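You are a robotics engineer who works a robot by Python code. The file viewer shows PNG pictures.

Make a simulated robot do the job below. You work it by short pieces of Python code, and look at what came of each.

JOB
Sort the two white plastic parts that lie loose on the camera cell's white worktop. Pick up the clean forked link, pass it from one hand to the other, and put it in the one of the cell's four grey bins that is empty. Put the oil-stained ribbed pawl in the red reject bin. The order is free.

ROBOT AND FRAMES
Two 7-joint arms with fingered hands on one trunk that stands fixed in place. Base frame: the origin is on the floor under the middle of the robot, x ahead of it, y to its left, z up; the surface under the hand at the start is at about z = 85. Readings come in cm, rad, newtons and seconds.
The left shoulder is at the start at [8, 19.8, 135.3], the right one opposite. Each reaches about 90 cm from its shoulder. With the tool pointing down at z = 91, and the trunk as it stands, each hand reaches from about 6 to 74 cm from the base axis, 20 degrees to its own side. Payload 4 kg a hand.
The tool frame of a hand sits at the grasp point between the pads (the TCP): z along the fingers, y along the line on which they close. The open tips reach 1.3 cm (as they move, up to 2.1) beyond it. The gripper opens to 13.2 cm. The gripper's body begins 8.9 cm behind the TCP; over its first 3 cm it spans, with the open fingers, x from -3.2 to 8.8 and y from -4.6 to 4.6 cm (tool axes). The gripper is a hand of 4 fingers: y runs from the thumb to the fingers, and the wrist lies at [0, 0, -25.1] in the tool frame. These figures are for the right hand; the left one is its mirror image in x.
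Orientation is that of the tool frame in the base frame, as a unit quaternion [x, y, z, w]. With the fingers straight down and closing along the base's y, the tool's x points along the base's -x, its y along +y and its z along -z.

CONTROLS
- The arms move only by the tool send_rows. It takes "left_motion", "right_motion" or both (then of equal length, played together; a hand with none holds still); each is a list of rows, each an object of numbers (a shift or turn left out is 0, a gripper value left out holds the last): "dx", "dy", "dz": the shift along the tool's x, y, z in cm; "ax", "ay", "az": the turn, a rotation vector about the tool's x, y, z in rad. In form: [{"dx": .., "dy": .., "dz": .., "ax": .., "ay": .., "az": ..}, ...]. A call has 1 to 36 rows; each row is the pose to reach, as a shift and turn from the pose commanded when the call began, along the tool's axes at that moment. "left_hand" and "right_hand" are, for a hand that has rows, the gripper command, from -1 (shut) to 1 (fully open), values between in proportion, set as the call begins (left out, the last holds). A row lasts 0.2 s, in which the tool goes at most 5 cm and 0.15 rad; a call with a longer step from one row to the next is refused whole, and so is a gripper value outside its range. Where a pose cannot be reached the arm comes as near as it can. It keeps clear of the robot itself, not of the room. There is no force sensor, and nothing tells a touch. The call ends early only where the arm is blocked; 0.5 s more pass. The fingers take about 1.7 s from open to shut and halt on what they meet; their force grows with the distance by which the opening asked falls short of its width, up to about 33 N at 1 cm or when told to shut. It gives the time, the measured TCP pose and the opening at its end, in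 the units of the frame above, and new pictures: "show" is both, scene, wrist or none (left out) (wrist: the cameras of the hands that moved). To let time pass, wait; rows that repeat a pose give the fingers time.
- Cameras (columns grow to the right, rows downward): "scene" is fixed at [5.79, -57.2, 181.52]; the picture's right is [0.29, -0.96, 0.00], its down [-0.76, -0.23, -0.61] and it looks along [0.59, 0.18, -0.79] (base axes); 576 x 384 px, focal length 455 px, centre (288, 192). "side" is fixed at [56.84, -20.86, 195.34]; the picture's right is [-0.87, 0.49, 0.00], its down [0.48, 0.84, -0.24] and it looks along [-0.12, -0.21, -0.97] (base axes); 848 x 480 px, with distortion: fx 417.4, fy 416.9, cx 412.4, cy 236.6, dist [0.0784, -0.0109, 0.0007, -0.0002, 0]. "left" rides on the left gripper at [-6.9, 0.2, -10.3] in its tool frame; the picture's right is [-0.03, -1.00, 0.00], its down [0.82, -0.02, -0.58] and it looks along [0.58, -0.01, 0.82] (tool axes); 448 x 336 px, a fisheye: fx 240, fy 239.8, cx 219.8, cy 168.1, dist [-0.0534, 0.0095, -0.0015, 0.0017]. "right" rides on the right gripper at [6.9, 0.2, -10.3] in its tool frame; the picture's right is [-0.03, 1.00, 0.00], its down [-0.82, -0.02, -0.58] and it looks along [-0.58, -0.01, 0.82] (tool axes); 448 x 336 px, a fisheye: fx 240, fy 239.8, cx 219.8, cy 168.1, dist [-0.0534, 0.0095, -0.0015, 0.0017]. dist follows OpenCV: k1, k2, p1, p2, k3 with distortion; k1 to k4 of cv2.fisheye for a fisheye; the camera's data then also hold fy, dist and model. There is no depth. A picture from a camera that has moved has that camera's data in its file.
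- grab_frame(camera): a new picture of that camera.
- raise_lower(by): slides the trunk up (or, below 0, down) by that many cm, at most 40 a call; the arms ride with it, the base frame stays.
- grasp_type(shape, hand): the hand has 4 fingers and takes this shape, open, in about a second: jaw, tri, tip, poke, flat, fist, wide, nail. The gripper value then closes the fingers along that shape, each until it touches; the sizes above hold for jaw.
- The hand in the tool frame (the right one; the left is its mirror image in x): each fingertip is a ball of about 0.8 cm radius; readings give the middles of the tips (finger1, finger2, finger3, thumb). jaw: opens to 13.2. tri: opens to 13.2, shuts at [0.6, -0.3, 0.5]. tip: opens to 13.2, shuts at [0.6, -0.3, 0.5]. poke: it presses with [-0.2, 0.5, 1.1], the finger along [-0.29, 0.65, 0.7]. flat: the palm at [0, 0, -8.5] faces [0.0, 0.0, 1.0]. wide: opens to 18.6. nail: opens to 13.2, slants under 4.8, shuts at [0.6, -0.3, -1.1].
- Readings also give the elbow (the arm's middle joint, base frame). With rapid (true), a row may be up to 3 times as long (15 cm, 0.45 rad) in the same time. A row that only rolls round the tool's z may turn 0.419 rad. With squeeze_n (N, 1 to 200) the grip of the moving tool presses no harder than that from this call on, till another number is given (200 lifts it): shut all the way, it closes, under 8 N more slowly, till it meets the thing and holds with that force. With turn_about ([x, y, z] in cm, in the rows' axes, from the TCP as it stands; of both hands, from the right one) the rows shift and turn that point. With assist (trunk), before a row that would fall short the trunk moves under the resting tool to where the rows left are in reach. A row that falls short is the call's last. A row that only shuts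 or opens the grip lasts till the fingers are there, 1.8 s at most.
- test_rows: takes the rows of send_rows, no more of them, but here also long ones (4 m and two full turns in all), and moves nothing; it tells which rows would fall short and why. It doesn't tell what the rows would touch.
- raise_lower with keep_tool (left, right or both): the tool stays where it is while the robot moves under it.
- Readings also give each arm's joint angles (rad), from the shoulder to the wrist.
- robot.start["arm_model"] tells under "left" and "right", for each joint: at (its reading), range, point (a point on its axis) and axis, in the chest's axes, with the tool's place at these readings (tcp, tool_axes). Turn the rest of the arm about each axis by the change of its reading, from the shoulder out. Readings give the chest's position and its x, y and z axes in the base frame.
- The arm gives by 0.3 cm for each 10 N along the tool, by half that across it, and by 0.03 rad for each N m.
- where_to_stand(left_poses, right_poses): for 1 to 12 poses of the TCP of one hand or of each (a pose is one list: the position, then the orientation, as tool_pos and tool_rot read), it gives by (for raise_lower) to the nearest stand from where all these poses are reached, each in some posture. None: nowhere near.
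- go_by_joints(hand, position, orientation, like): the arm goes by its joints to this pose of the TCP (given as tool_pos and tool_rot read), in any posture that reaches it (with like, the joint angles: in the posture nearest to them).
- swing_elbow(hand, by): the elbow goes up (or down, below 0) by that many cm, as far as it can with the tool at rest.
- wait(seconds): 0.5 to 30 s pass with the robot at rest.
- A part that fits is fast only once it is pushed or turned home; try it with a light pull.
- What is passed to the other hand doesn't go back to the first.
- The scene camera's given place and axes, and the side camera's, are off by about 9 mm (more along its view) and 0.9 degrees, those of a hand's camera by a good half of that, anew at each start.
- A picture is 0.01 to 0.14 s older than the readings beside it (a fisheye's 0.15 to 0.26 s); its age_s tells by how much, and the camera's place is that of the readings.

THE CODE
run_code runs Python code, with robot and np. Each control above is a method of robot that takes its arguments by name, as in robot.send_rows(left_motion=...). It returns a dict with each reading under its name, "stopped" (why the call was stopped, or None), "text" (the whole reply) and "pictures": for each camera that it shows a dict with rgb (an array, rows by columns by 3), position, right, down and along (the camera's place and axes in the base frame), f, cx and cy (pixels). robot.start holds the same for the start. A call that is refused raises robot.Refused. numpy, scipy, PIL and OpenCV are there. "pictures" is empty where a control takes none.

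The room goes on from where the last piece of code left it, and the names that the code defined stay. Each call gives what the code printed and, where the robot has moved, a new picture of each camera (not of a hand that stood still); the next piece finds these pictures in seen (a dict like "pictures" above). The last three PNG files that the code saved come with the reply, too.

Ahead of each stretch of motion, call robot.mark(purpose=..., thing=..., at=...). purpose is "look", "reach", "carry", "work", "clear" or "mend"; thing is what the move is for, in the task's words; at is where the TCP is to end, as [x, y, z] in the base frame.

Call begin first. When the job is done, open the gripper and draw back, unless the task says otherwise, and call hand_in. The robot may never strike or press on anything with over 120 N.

Request:
begin()

```text
The code runs in /workdir/runs/start0.
time: 0.0
left_tool_pos: [52.94, -3.61, 117.42]
left_tool_rot: [0.0, 1.0, -0.001, 0.003]
left_finger_gap: 13.19
left_shape: jaw
left_fingertips: [[-1.78, 7.43, 0.47], [1.74, 7.47, 0.56], [1.9, -7.4, 0.54], [-1.8, -7.4, 0.53]]
left_joint angles: [-0.476, 0.508, 1.524, 0.037, 1.847, 2.862, -2.389]
left_elbow: [27.29, 9.94, 131.36]
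right_tool_pos: [27.72, -78.55, 110.1]
right_tool_rot: [0.0, 1.0, 0.0, 0.0]
right_finger_gap: 13.19
right_shape: jaw
right_fingertips: [[1.82, 7.41, 0.49], [-1.79, 7.41, 0.47], [-1.88, -7.39, 0.48], [1.85, -7.35, 0.5]]
right_joint angles: [1.251, 1.176, 0.002, 0.834, 2.0, 2.693, -0.822]
right_elbow: [17.98, -50.43, 125.77]
trunk travel left (down, up): [-76.2, 7.8]
chest position: [0.31, -0.36, 135.31]
chest axes: [[1.0, 0.0, -0.0021], [0.0, 1.0, 0.0027], [0.0021, -0.0027, 1.0]]
at 0 s; pictures: scene, right, left, side
```

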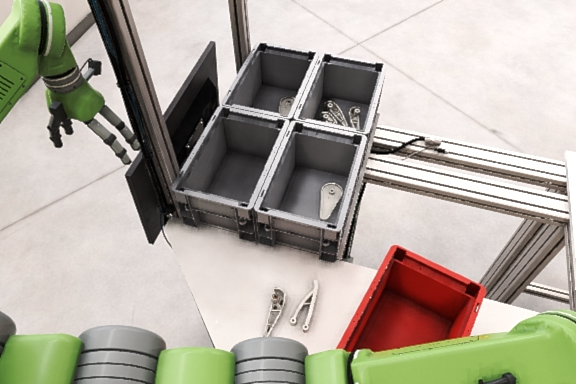

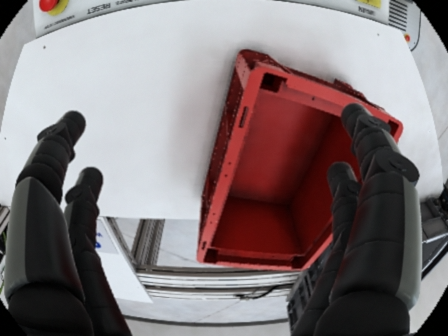

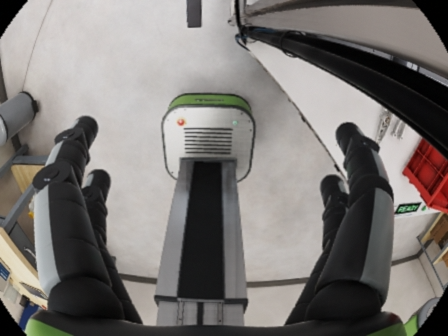

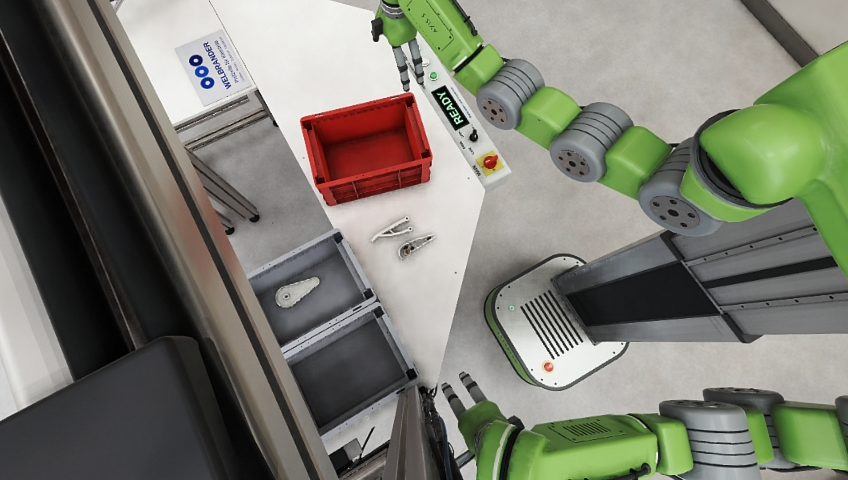

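```python
from PIL import Image
import cv2, json
print(robot.start.keys())
for k,v in robot.start['pictures'].items():
    print(k,{a:(b if a!='rgb' else b.shape) for a,b in v.items()})
print(robot.start['arm_model'])
P0=robot.start['pictures']
def crop(pic,x0,y0,x1,y1,s,name):
    im=Image.fromarray(pic['rgb'].astype(np.uint8)).crop((x0,y0,x1,y1)).resize((int((x1-x0)*s),int((y1-y0)*s)),Image.BICUBIC); im.save(name)
crop(P0['scene'],240,260,360,360,8,'a.png')
crop(P0['side'],350,195,460,285,9,'b.png')
crop(P0['scene'],100,0,420,290,3.5,'c.png')
```

```text
dict_keys(['stopped', 'text', 'time', 'left_tool_pos', 'left_tool_rot', 'left_finger_gap', 'left_shape', 'left_fingertips', 'left_joint angles', 'left_elbow', 'right_tool_pos', 'right_tool_rot', 'right_finger_gap', 'right_shape', 'right_fingertips', 'right_joint angles', 'right_elbow', 'trunk travel left (down, up)', 'chest position', 'chest axes', 'pictures', 'arm_model'])
scene {'position': array([  5.79, -57.2 , 181.52]), 'right': array([ 0.2889, -0.9574,  0.    ]), 'down': array([-0.7565, -0.2283, -0.6128]), 'along': array([ 0.5867,  0.177 , -0.7902]), 'f': 455.1, 'cx': 288.0, 'cy': 192.0, 'age_s': 0.021, 'rgb': (384, 576, 3)}
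right {'position': array([ 20.81, -78.37, 120.52]), 'right': array([ 0.0264,  0.9997, -0.0013]), 'down': array([ 0.8157, -0.0208,  0.5781]), 'along': array([ 0.5778, -0.0164, -0.8159]), 'f': 240.0, 'cx': 219.8, 'cy': 168.1, 'fy': 239.8, 'dist': array([-0.0534,  0.0095, -0.0015,  0.0017]), 'model': 'fisheye', 'age_s': 0.161, 'rgb': (336, 448, 3)}
left {'position': array([ 59.69,  -3.68, 127.64]), 'right': array([ 0.0253, -0.9997,  0.0016]), 'down': array([-0.817 , -0.0197,  0.5763]), 'along': array([-0.576 , -0.0159, -0.8172]), 'f': 240.0, 'cx': 219.8, 'cy': 168.1, 'fy': 239.8, 'dist': array([-0.0534,  0.0095, -0.0015,  0.0017]), 'model': 'fisheye', 'age_s': 0.212, 'rgb': (336, 448, 3)}
side {'position': array([ 56.84, -20.86, 195.34]), 'right': array([-0.8697,  0.4936,  0.    ]), 'down': array([ 0.4785,  0.8432, -0.2448]), 'along': array([-0.1208, -0.2129, -0.9696]), 'f': 417.4, 'cx': 412.4, 'cy': 236.6, 'fy': 416.9, 'dist': array([ 0.0784, -0.0109,  0.0007, -0.0002,  0.    ]), 'model': 'radial', 'age_s': 0.019, 'rgb': (480, 848, 3)}
{'left': {'at': [-0.47682, 0.50719, 1.52367, 0.0363, 1.84638, 2.86182, -2.38988], 'range': [[-1.8675, 1.8675], [-1.15192, 2.16421], [-0.45379, 1.65806], [0.03491, 2.56563], [-2.86234, 2.86234], [-2.86234, 2.86234], [-3.00197, 3.00197]], 'point': [[7.69, 20.15, 9.98], [7.71, 20.12, -0.02], [14.99, 16.34, -14.68], [26.91, 10.19, -3.95], [36.06, 5.47, -2.44], [52.25, -2.88, 7.49], [52.31, -2.92, 0.49]], 'axis': [[-0.0021, 0.0027, 1.0], [-0.4589, -0.8885, 0.0014], [-0.4589, -0.8885, 0.0014], [-0.4589, -0.8885, 0.0014], [-0.7803, 0.4023, -0.4788], [-0.6362, 0.5946, 0.4917], [-0.0073, 0.0065, 1.0]], 'slides': [False, False, False, False, False, False, False], 'tcp': [52.44, -3.04, -17.64], 'tool_axes': [[-1.0, 0.0001, -0.0073], [0.0001, 1.0, -0.0065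], [0.0073, -0.0065, -1.0]]}, 'right': {'at': [1.25105, 1.1767, 0.00262, 0.83444, 1.9998, 2.69339, -0.82257], 'range': [[-1.8675, 1.8675], [-1.15192, 2.16421], [-0.45379, 1.65806], [0.03491, 2.56563], [-2.86234, 2.86234], [-2.86234, 2.86234], [-3.00197, 3.00197]], 'point': [[7.69, -19.36, 10.09], [7.71, -19.39, 0.08], [12.6, -34.12, -6.32], [17.91, -50.18, -9.34], [21.17, -60.01, -8.38], [27.04, -77.78, 0.58], [27.07, -77.82, -6.42]], 'axis': [[0.0021, -0.0027, -1.0], [-0.9493, -0.3143, -0.0012], [-0.9493, -0.3143, -0.0012], [-0.9493, -0.3143, -0.0012], [0.283, -0.8566, 0.4315], [0.5911, -0.6375, -0.4941], [0.0045, -0.0054, -1.0]], 'slides': [False, False, False, False, False, False, False], 'tcp': [27.15, -77.92, -24.56], 'tool_axes': [[-1.0, 0.0003, -0.0044], [0.0003, 1.0, -0.0054], [0.0045, -0.0054, -1.0]]}}
at 0 s; pictures: a.png, b.png, c.png
```

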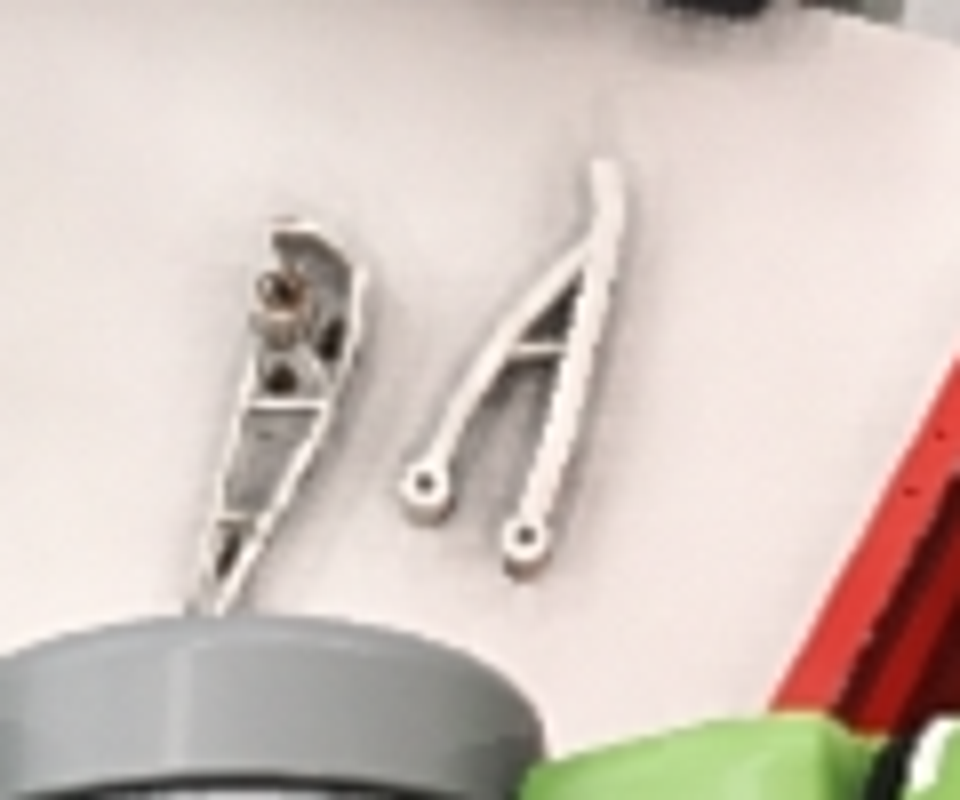

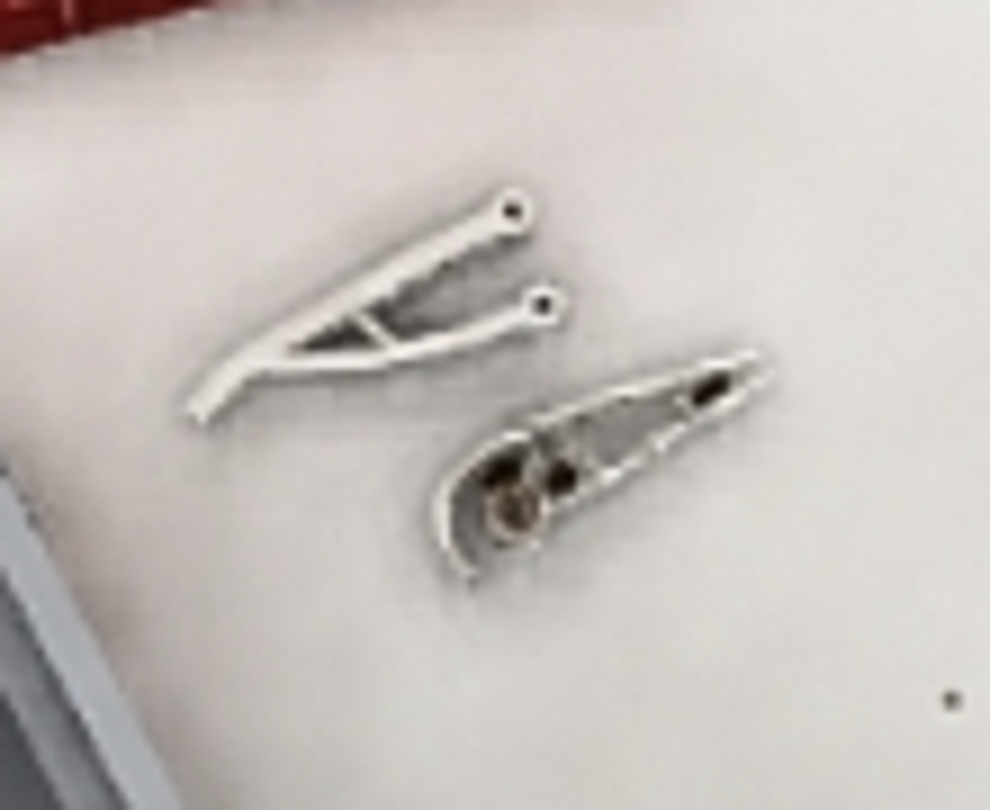

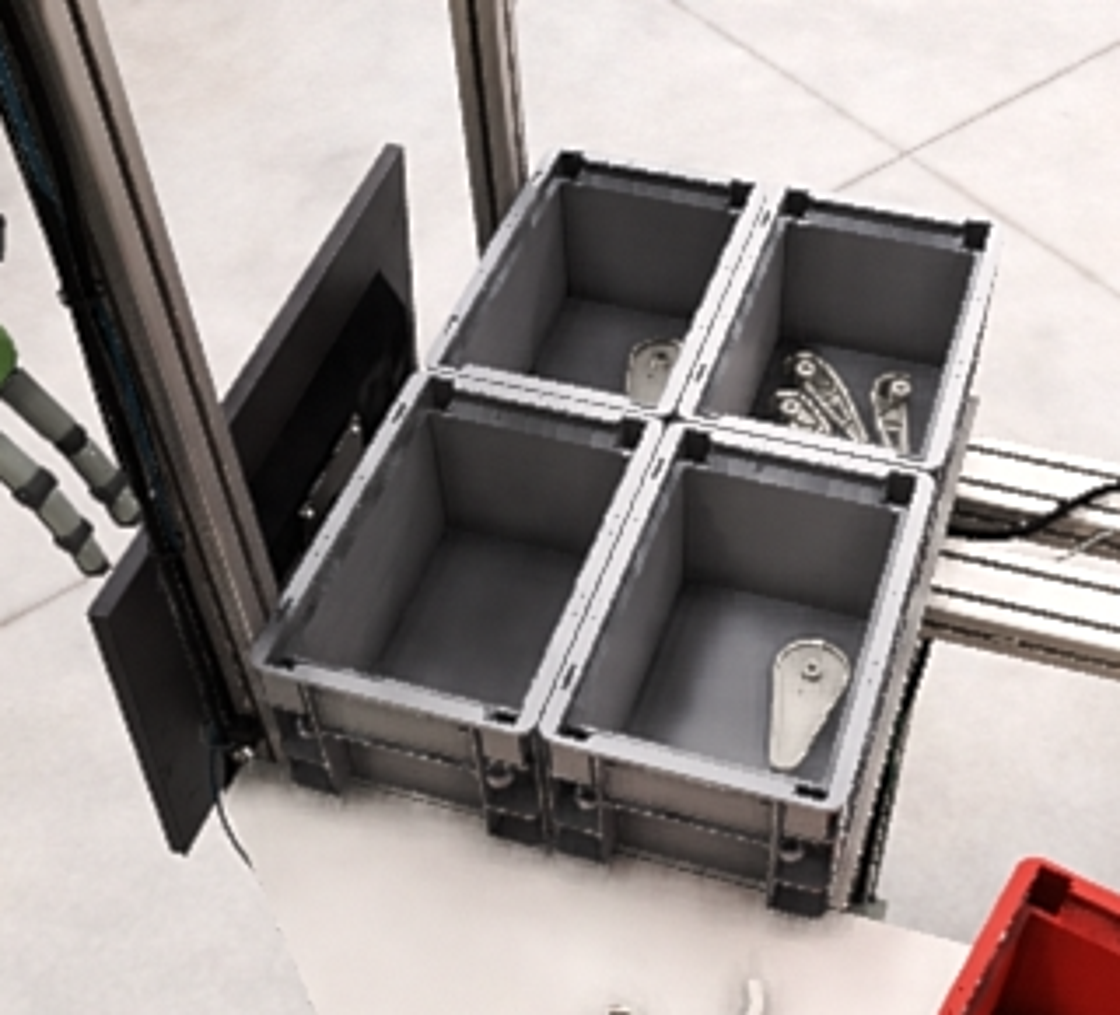

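```python
from scipy.spatial.transform import Rotation as Rot
np.set_printoptions(precision=2,suppress=True,linewidth=150)
def K_(p): return np.array([[p['f'],0,p['cx']],[0,p.get('fy',p['f']),p['cy']],[0,0,1.]])
def Rc(p): return np.array([p['right'],p['down'],p['along']]).T
def ray(p,u,v):
    pt=np.array([[[u,v]]],float)
    m=p.get('model')
    if m=='fisheye': n=cv2.fisheye.undistortPoints(pt,K_(p),np.array(p['dist'],float))[0,0]
    elif m=='radial': n=cv2.undistortPoints(pt,K_(p),np.array(p['dist'],float))[0,0]
    else: n=[(u-p['cx'])/p['f'],(v-p['cy'])/p['f']]
    d=Rc(p)@np.array([n[0],n[1],1.]); return np.array(p['position'],float),d/np.linalg.norm(d)
def onz(p,u,v,z):
    o,d=ray(p,u,v); return o+d*(z-o[2])/d[2]
def proj(p,X):
    X=np.atleast_2d(np.array(X,float)); c=(X-p['position'])@Rc(p)
    m=p.get('model')
    if m=='fisheye':
        r=np.hypot(c[:,0],c[:,1]); th=np.arctan2(r,c[:,2]); k=p['dist']
        td=th*(1+k[0]*th**2+k[1]*th**4+k[2]*th**6+k[3]*th**8)
        return np.c_[p['cx']+p['f']*td*c[:,0]/r, p['cy']+p['fy']*td*c[:,1]/r]
    if m=='radial': return cv2.projectPoints(c.reshape(-1,1,3),np.zeros(3),np.zeros(3),K_(p),np.array(p['dist'],float))[0][:,0]
    return np.c_[p['cx']+p['f']*c[:,0]/c[:,2],p['cy']+p['f']*c[:,1]/c[:,2]]
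def tri(*obs):
    A=np.zeros((3,3));b=np.zeros(3);rs=[]
    for p,u,v in obs:
        o,d=ray(p,u,v);M=np.eye(3)-np.outer(d,d);A+=M;b+=M@o;rs.append((M,o))
    X=np.linalg.solve(A,b); return X,[round(float(np.linalg.norm(M@(X-o))),2) for M,o in rs]
sc,sd=P0['scene'],P0['side']
def s8(x,y): return (sc,240+x/8-.5,260+y/8-.5)
def d9(x,y): return (sd,350+x/9-.5,195+y/9-.5)
pts={'eyeA':(s8(524,536),d9(512,210)),'eyeB':(s8(425,483),d9(543,304)),'tip':(s8(603,160),d9(195,417)),'boss':(s8(283,291),d9(517,510)),'pawlcorner':(s8(278,225),d9(470,575)),'cross':(s8(535,349),d9(372,330))}
for k,(a,b) in pts.items(): print(k,*tri(a,b),onz(*a,86),onz(*b,86))
crop(sd,230,210,480,480,4,'a.png')
crop(sd,280,50,530,230,4,'b.png')
crop(sc,320,220,520,384,5,'c.png')
```

```text
eyeA [ 42.17 -50.02  87.01] [0.01, 0.01] [ 42.56 -49.95  86.  ] [ 42.03 -50.28  86.  ]
eyeB [ 42.82 -47.04  86.97] [0.04, 0.04] [ 43.22 -46.96  86.  ] [ 42.67 -47.24  86.  ]
tip [ 53.52 -49.16  86.87] [0.07, 0.07] [ 54.   -49.15  86.  ] [ 53.45 -49.33  86.  ]
boss [ 46.67 -41.79  87.75] [0.05, 0.05] [ 47.46 -41.54  86.  ] [ 46.48 -42.09  86.  ]
pawlcorner [ 48.78 -40.91  87.13] [0.08, 0.08] [ 49.34 -40.78  86.  ] [ 48.65 -41.06  86.  ]
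cross [ 47.58 -48.89  86.61] [0.04, 0.04] [ 47.83 -48.81  86.  ] [ 47.55 -49.08  86.  ]
at 0 s; pictures: a.png, b.png, c.png
```

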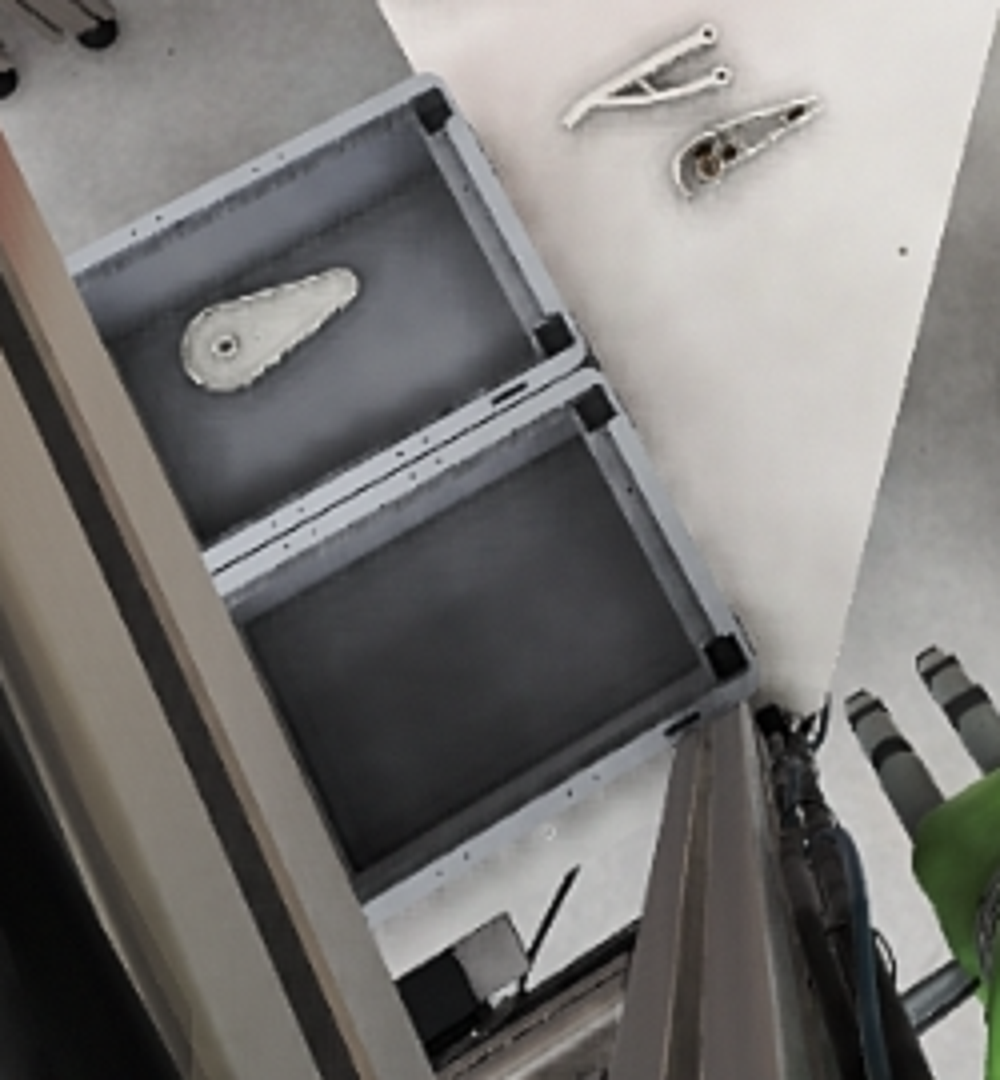

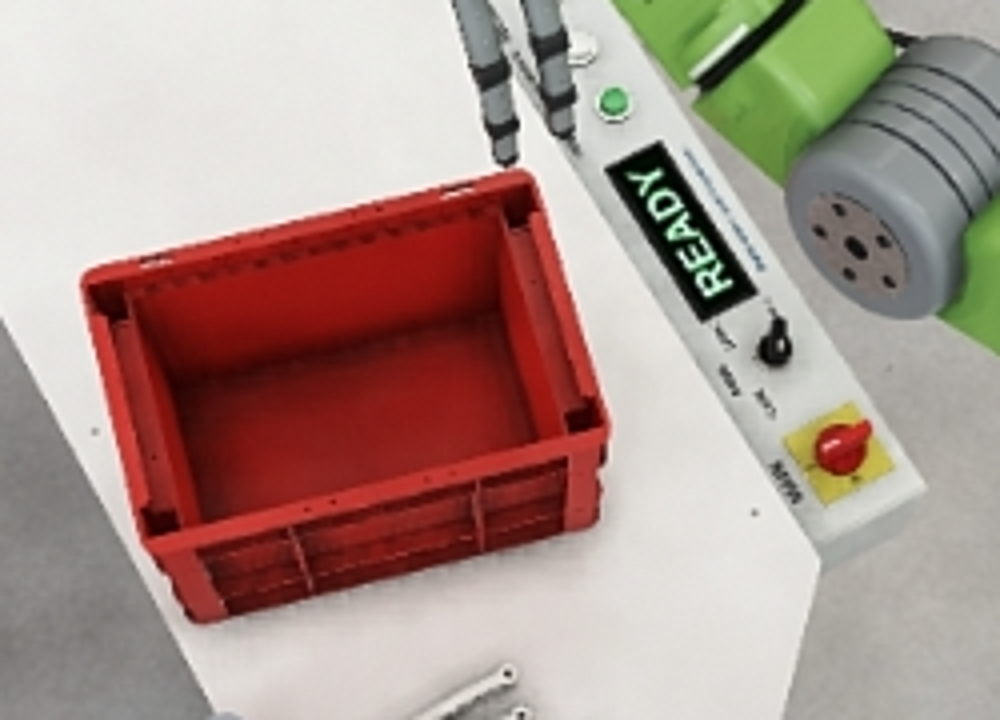

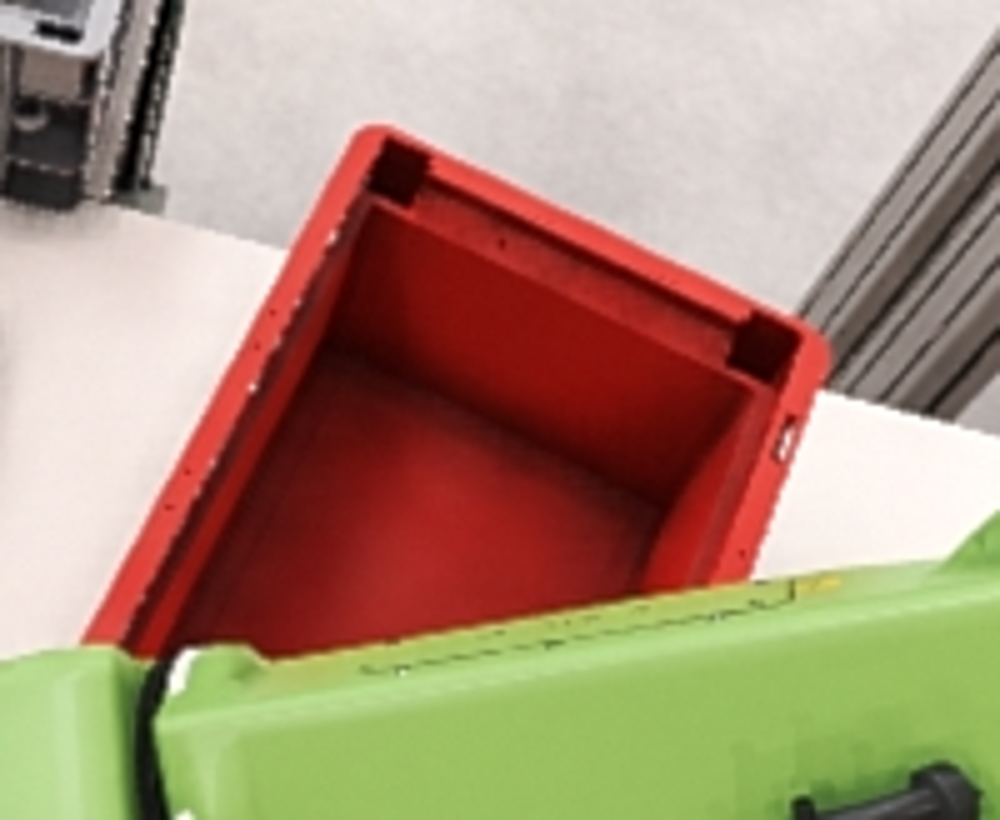

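```python
def sC(x,y): return (sc,100+x/3.5-.5,y/3.5-.5)
def dA(x,y): return (sd,230+x/4-.5,210+y/4-.5)
def dB(x,y): return (sd,280+x/4-.5,50+y/4-.5)
def sR(x,y): return (sc,320+x/5-.5,220+y/5-.5)
pts={'g near right':(sC(840,812),dA(432,72)),'g mid':(sC(536,732),dA(588,362)),'g near left':(sC(250,662),dA(758,692)),
'red farleft':(sR(370,122),dB(143,552)),'red farright':(sR(835,345),dB(80,275)),'hole pawl in bin':(sC(812,668),dA(226,345)),
'table corner':(sC(225,790),dA(830,700))}
for k,(a,b) in pts.items(): print(k,*tri(a,b))
for k,a in {'red nearleft':dB(610,437),'red nearright':dB(528,168),'fl':dB(143,552),'fr':dB(80,275)}.items(): print(k,onz(*a,100.5))
for k,a in {'empty far left':sC(425,370),'empty far right':sC(660,420),'far':sC(555,150),'far2':sC(998,225)}.items(): print(k,onz(*a,100.5))
for k,a in {'t':dB(820,565),'t2':dA(830,700),'t3':dA(380,0),'dot':dA(903,251),'postbase':dA(765,712),'post':dA(690,735)}.items(): print(k,onz(*a,85.5))
rp=P0['right'];lp=P0['left']
Image.fromarray(rp['rgb']).resize((1344,1008),Image.BICUBIC).save('a.png')
Image.fromarray(lp['rgb']).resize((1344,1008),Image.BICUBIC).save('b.png')
Image.fromarray(sd['rgb']).resize((1696,960),Image.BICUBIC).save('c.png')
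```

```text
g near right [ 59.26 -52.46 100.05] [0.02, 0.02]
g mid [ 59.35 -32.9  100.38] [0.04, 0.04]
g near left [ 59.68 -12.98  99.77] [0.0, 0.0]
red farleft [ 59.32 -63.88 100.36] [0.02, 0.02]
red farright [ 54.53 -82.59 100.08] [0.2, 0.2]
hole pawl in bin [ 79.1  -46.89  87.84] [0.07, 0.07]
table corner [56.6 -9.6 87.6] [0.2, 0.2]
red nearleft [ 31.11 -56.46 100.5 ]
red nearright [ 26.4  -74.97 100.5 ]
fl [ 59.31 -63.8  100.5 ]
fr [ 54.46 -82.1  100.5 ]
empty far left [ 88.62 -13.69 100.5 ]
empty far right [ 88.53 -32.26 100.5 ]
far [118.15 -13.84 100.5 ]
far2 [118.77 -52.21 100.5 ]
t [ 19.2  -46.54  85.5 ]
t2 [56.47 -9.21 85.5 ]
t3 [ 60.37 -63.6   85.5 ]
dot [ 38.09 -30.88  85.5 ]
postbase [ 60.3  -10.59  85.5 ]
post [ 64.96 -11.73  85.5 ]
at 0 s; pictures: a.png, b.png, c.png
```

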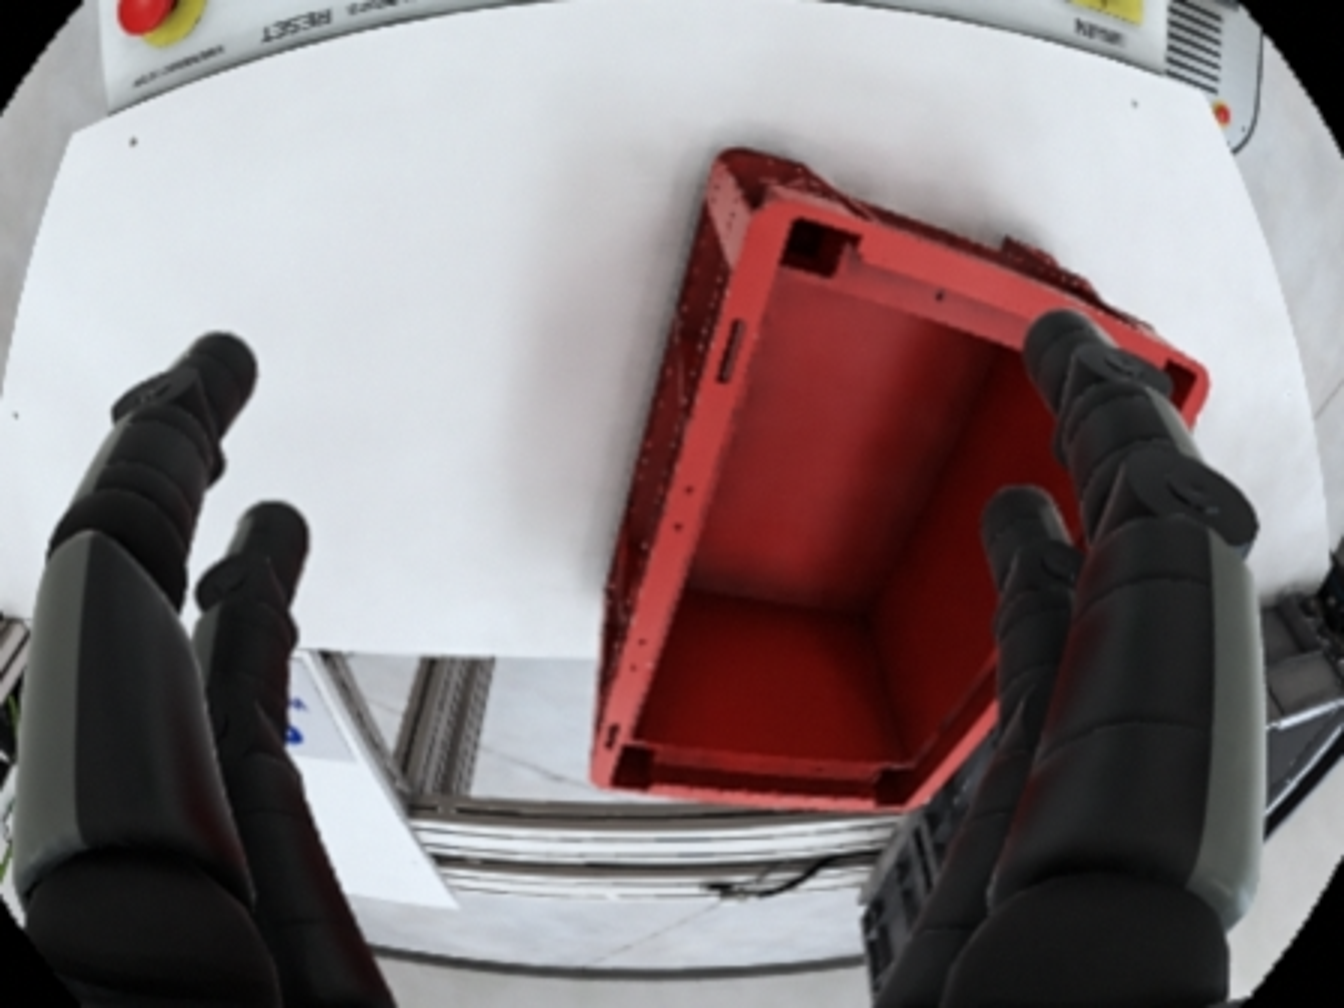

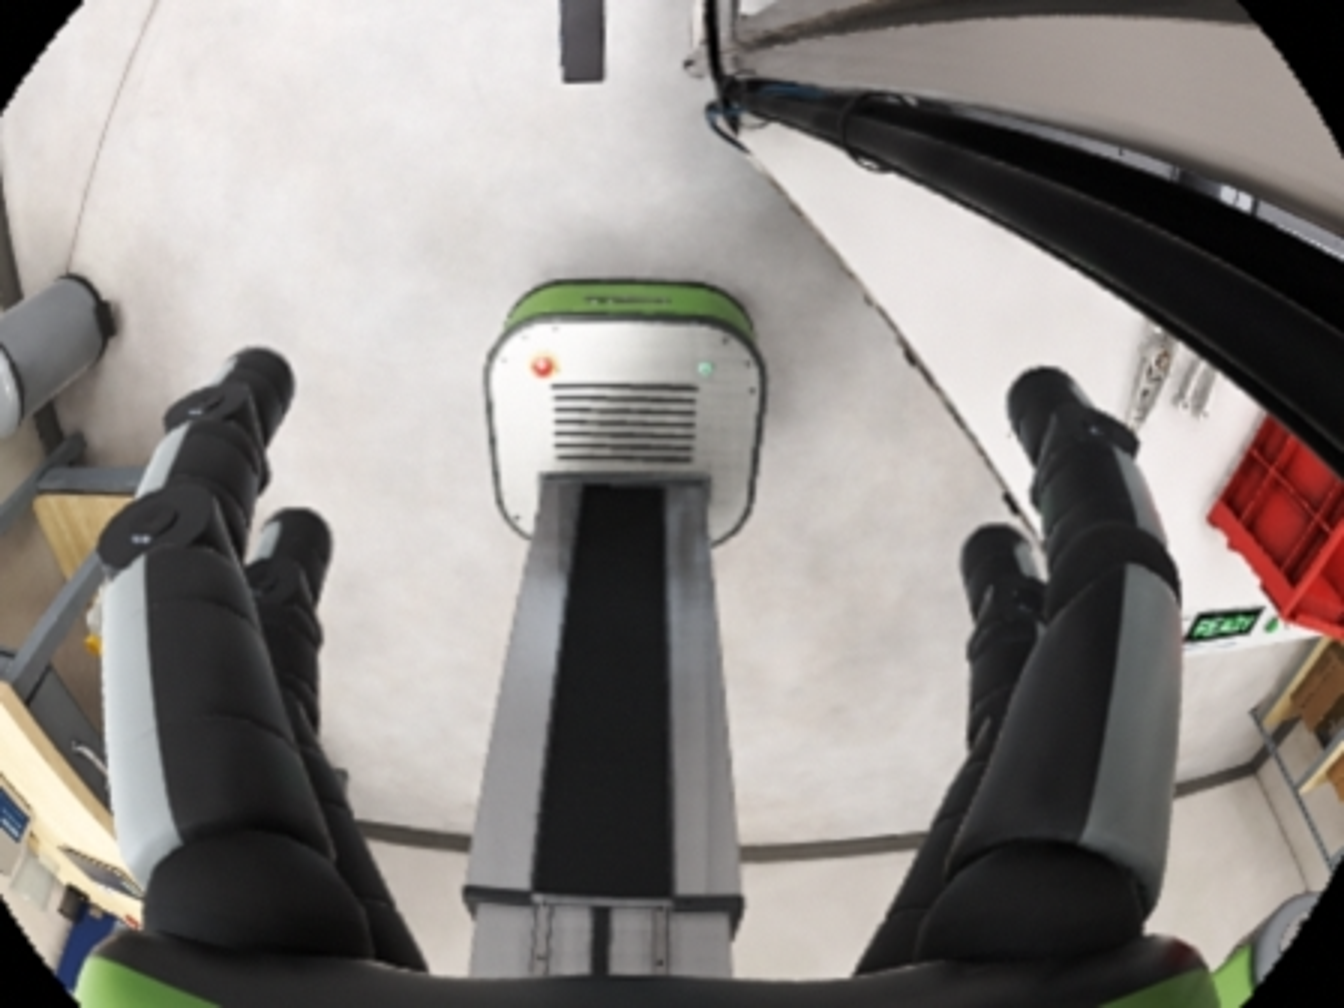

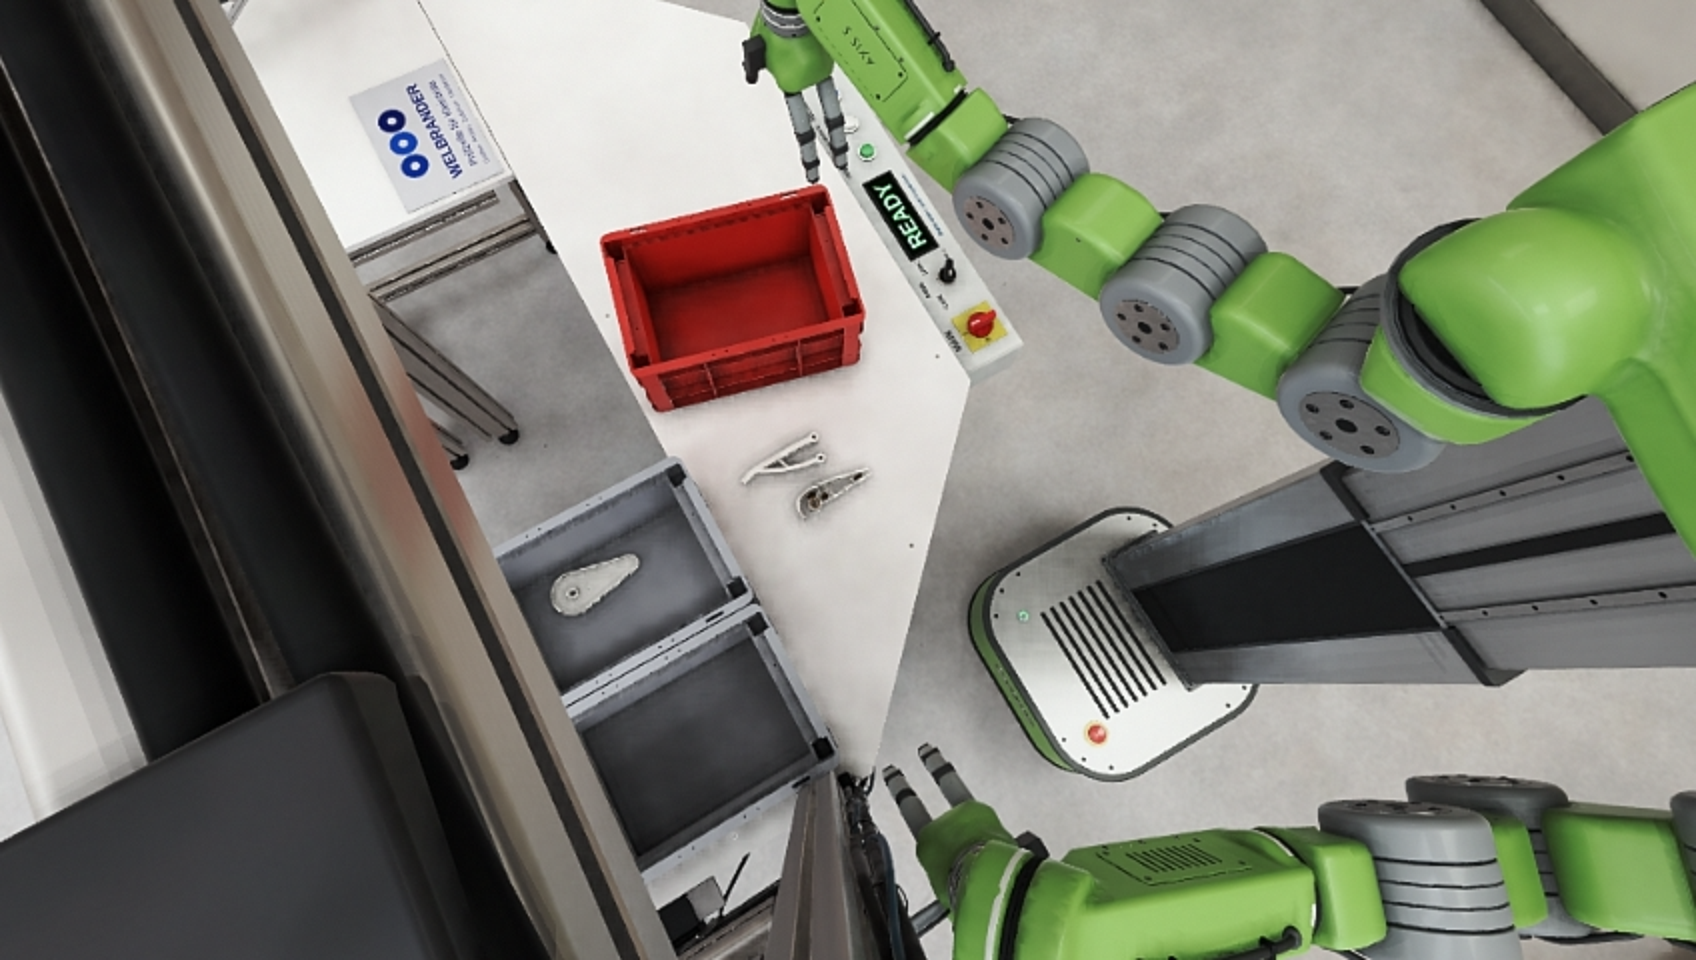

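```python
from PIL import ImageDraw
def ortho(p,z,x0,x1,y0,y1,s=50,grid=1):
    # picture: up = +x, left = +y
    xs=x1-(np.arange(int((x1-x0)*s))+.5)/s; ys=y1-(np.arange(int((y1-y0)*s))+.5)/s
    X,Y=np.meshgrid(xs,ys,indexing='ij'); W=np.c_[X.ravel(),Y.ravel(),np.full(X.size,z)]
    if p.get('model')=='radial':
        c=(W-p['position'])@Rc(p); a=c[:,0]/c[:,2];b=c[:,1]/c[:,2];r2=a*a+b*b;k=p['dist']
        f=1+k[0]*r2+k[1]*r2**2
        uv=np.c_[p['cx']+p['f']*(a*f+2*k[2]*a*b+k[3]*(r2+2*a*a)),p['cy']+p['fy']*(b*f+k[2]*(r2+2*b*b)+2*k[3]*a*b)]
    else: uv=proj(p,W)
    im=cv2.remap(p['rgb'],uv[:,0].reshape(X.shape).astype(np.float32),uv[:,1].reshape(X.shape).astype(np.float32),cv2.INTER_CUBIC)
    im=Image.fromarray(im); d=ImageDraw.Draw(im)
    for x in np.arange(np.ceil(x0),x1,grid):
        d.text((2,(x1-x)*s-5),'%g'%x,fill=(0,0,255))
        for y in np.arange(np.ceil(y0),y1,grid):
            u,v=(y1-y)*s,(x1-x)*s; d.ellipse([u-1.5,v-1.5,u+1.5,v+1.5],fill=(0,120,255))
    for y in np.arange(np.ceil(y0),y1,grid): d.text(((y1-y)*s-8,2),'%g'%y,fill=(0,0,255))
    return im
ortho(sd,86.95,36,56,-54,-38).save('a.png'); ortho(sc,86.95,36,56,-54,-38).save('b.png')
ortho(sd,100.1,50,92,-40,0,s=24,grid=2).save('c.png')

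AM=robot.start['arm_model']; CH=np.array(robot.start['chest position']); CA=np.array(robot.start['chest axes']).T
def fk(h,q,dz=0,full=False):
    m=AM[h]; R=np.eye(3); t=np.zeros(3); pts=[]; axs=[]
    for i in range(7):
        p=np.array(m['point'][i]); a=np.array(m['axis'][i]); a=a/np.linalg.norm(a)
        pts.append(R@p+t); axs.append(R@a)
        Ri=Rot.from_rotvec(a*(q[i]-m['at'][i])).as_matrix()
        t=R@(p-Ri@p)+t; R=R@Ri
    pos=CA@(R@np.array(m['tcp'])+t)+CH+[0,0,dz]; Rm=CA@R@np.array(m['tool_axes']).T
    if full: return pos,Rm,(CA@np.array(pts).T).T+CH+[0,0,dz],(CA@np.array(axs).T).T
    return pos,Rm
for h in ('left','right'):
    o=fk(h,robot.start[h+'_joint angles'],full=True); print(o[0],o[1],o[2],sep='\n')
best=[]
for q3 in np.linspace(-.45,1.65,43):
  for q4 in np.linspace(.035,2.5,50):
    o=fk('left',[0,0,q3,q4,0,0,0],full=True); best.append((np.linalg.norm(o[2][5]-o[2][1]),q3,q4))
print(max(best))
```

```text
[ 52.75  -3.34 117.63]
[[-1.   -0.    0.01]
 [-0.    1.   -0.01]
 [-0.01 -0.01 -1.  ]]
[[  8.02  19.76 145.33]
 [  8.02  19.76 135.33]
 [ 15.28  16.02 120.65]
 [ 27.22   9.86 131.35]
 [ 36.37   5.14 132.85]
 [ 52.58  -3.21 142.76]
 [ 52.63  -3.25 135.76]]
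[ 27.4  -78.18 110.4 ]
[[-1.  0.  0.]
 [ 0.  1. -0.]
 [-0. -0. -1.]]
[[  8.02 -19.75 145.33]
 [  8.02 -19.75 135.32]
 [ 12.9  -34.46 128.86]
 [ 18.2  -50.51 125.76]
 [ 21.46 -60.34 126.67]
 [ 27.36 -78.15 135.54]
 [ 27.37 -78.16 128.54]]
(np.float64(64.69521577147597), np.float64(-0.2), np.float64(0.33683673469387754))
at 0 s; pictures: a.png, b.png, c.png
```

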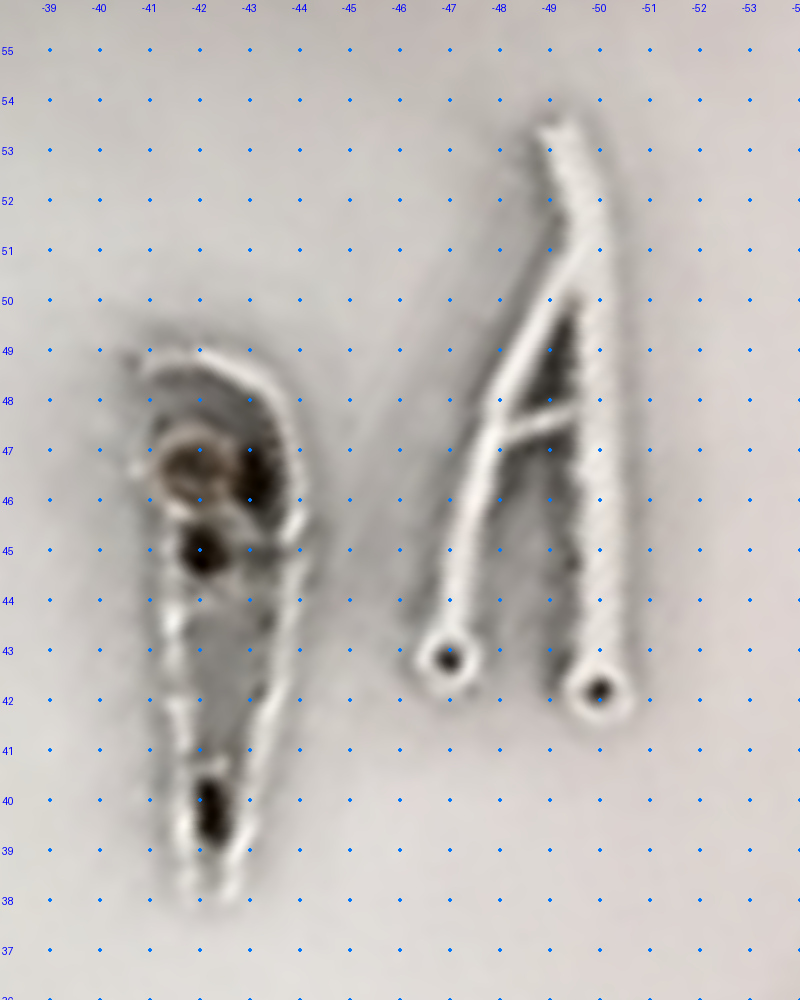

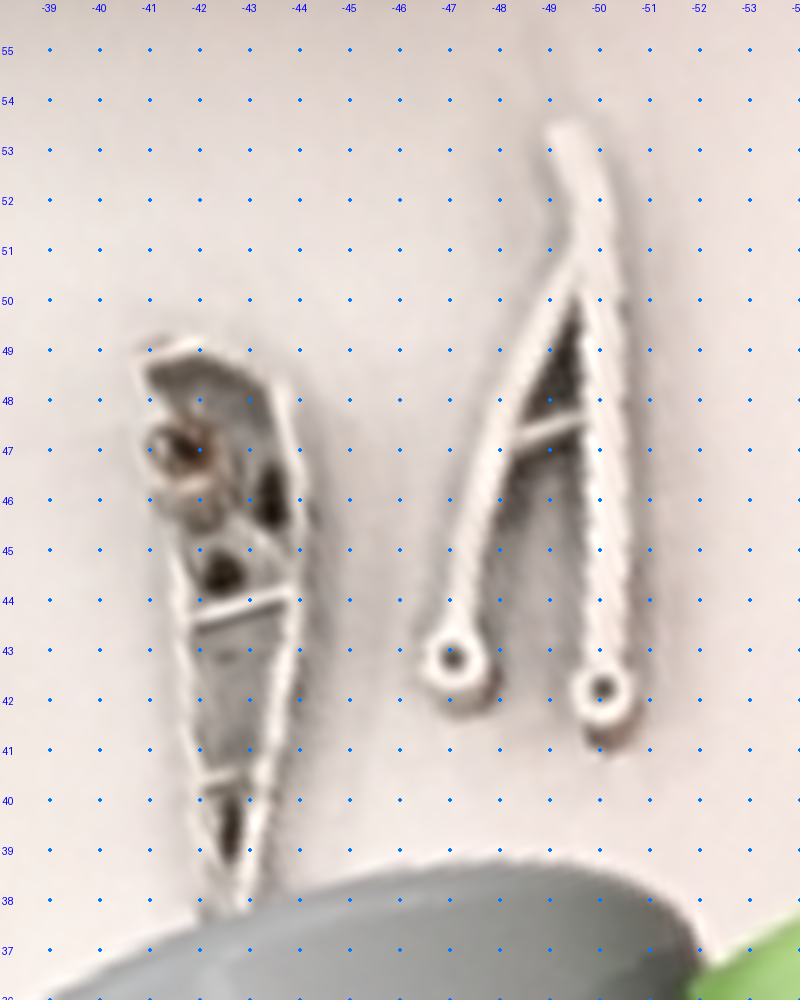

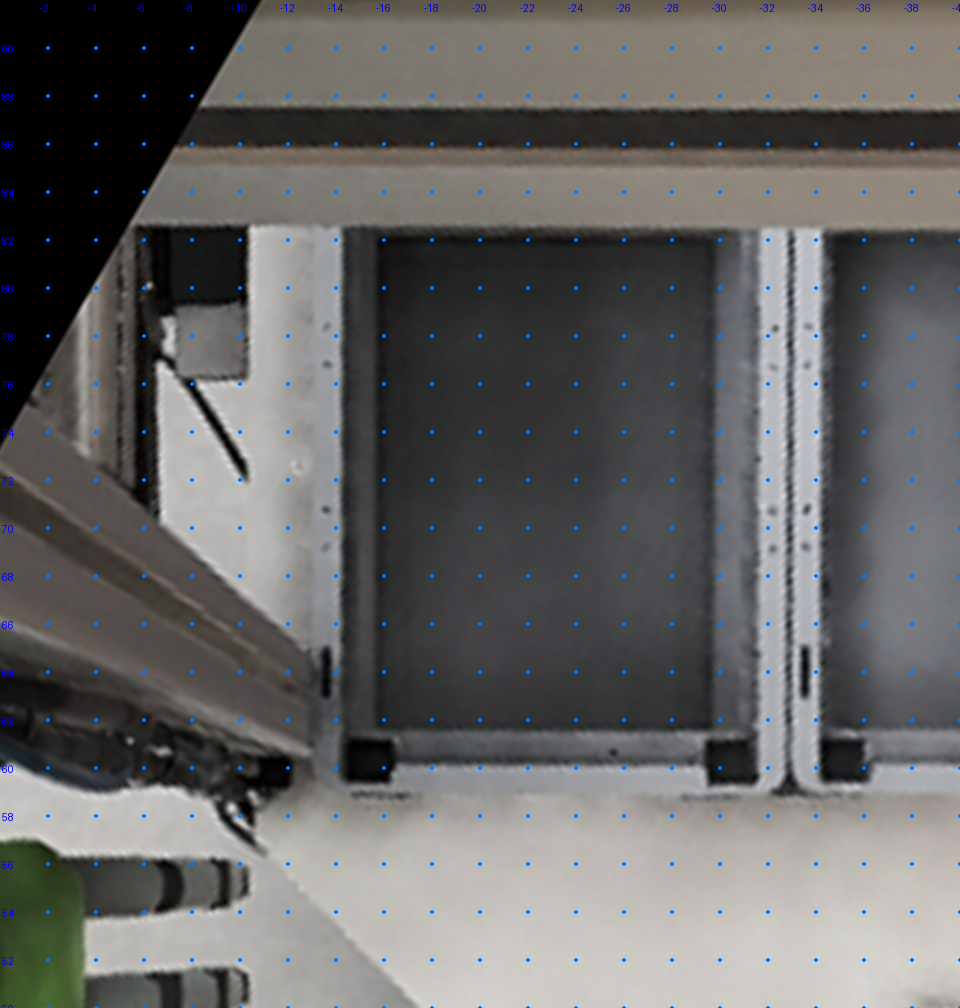

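```python
def vline(a,b):
    o1,d1=ray(*a);o2,d2=ray(*b)
    s=np.linalg.solve(np.array([d1[:2],-d2[:2]]).T,(o2-o1)[:2]); return (o1+s[0]*d1)[:2],(o1+s[0]*d1)[2],(o2+s[1]*d2)[2]
crop(sc,60,0,230,260,4,'a.png')
crop(sd,370,360,490,480,8,'b.png')
from scipy.optimize import least_squares
def ik(h,pos,Rm,dz=0,q0=None,n=1,seed=0):
    rg=np.array(AM[h]['range']); rs=np.random.RandomState(seed); out=[]
    for i in range(n):
        s=np.clip(q0,rg[:,0]+1e-3,rg[:,1]-1e-3) if (q0 is not None and i==0) else rs.uniform(rg[:,0],rg[:,1])
        def f(q):
            p,R=fk(h,q,dz); return np.r_[p-pos,20*Rot.from_matrix(R@Rm.T).as_rotvec(),0.02*(q-s)]
        r=least_squares(f,s,bounds=(rg[:,0],rg[:,1]),max_nfev=60)
        out.append((np.linalg.norm(r.fun[:6]),r.x))
    return sorted(out,key=lambda a:a[0])
def frame(z,y):
    z=np.array(z,float);z/=np.linalg.norm(z);y=np.array(y,float);y-=z*(y@z);y/=np.linalg.norm(y);return np.array([np.cross(y,z),y,z]).T
def down(yaw=0,tilt=0,roll=0):
    # yaw about base z; tilt: fingers lean toward the yawed +x; roll about tool z (deg)
    return Rot.from_euler('z',yaw,degrees=True).as_matrix()@Rot.from_euler('y',-tilt,degrees=True).as_matrix()@np.diag([-1.,1,-1])@Rot.from_euler('z',roll,degrees=True).as_matrix()
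def pose(p,R): return [float(a) for a in p]+[float(a) for a in Rot.from_matrix(R).as_quat()]
print('right pick',robot.where_to_stand(right_poses=[pose([50.6,-49.6,86.6],down(0))])['text'])
for p,y,t in [([68,-23,95],0,30),([70,-23,95],-10,35),([68,-22,95],-20,35),([68,-23,93],-20,25),([70,-24,97],-10,45),([46,-48.8,87],-20,50),([46,-48.8,87],-30,50)]:
    R=down(y,t); w=np.array(p)-25.1*R[:,2]
    print(p,y,t,w,np.hypot(w[0]-8,w[1]-19.8),robot.where_to_stand(left_poses=[pose(p,R)])['text'])
```

```text
right pick by: -20.0
[68, -23, 95] 0 30 [ 55.45 -23.   116.74] 63.90103676780213 by: None
[70, -23, 95] -10 35 [ 55.82 -20.5  115.56] 62.53823771408711 by: None
[68, -22, 95] -20 35 [ 54.47 -17.08 115.56] 59.32484598541243 by: -20.0
[68, -23, 93] -20 25 [ 58.03 -19.37 115.75] 63.54245006759546 by: None
[70, -24, 97] -10 45 [ 52.52 -20.92 114.75] 60.333241472451604 by: -20.0
[46, -48.8, 87] -20 50 [ 27.93 -42.22 103.13] 65.147697769966 by: None
[46, -48.8, 87] -30 50 [ 29.35 -39.19 103.13] 62.730497462159995 by: None
at 0 s; pictures: scene, side, a.png, b.png
```

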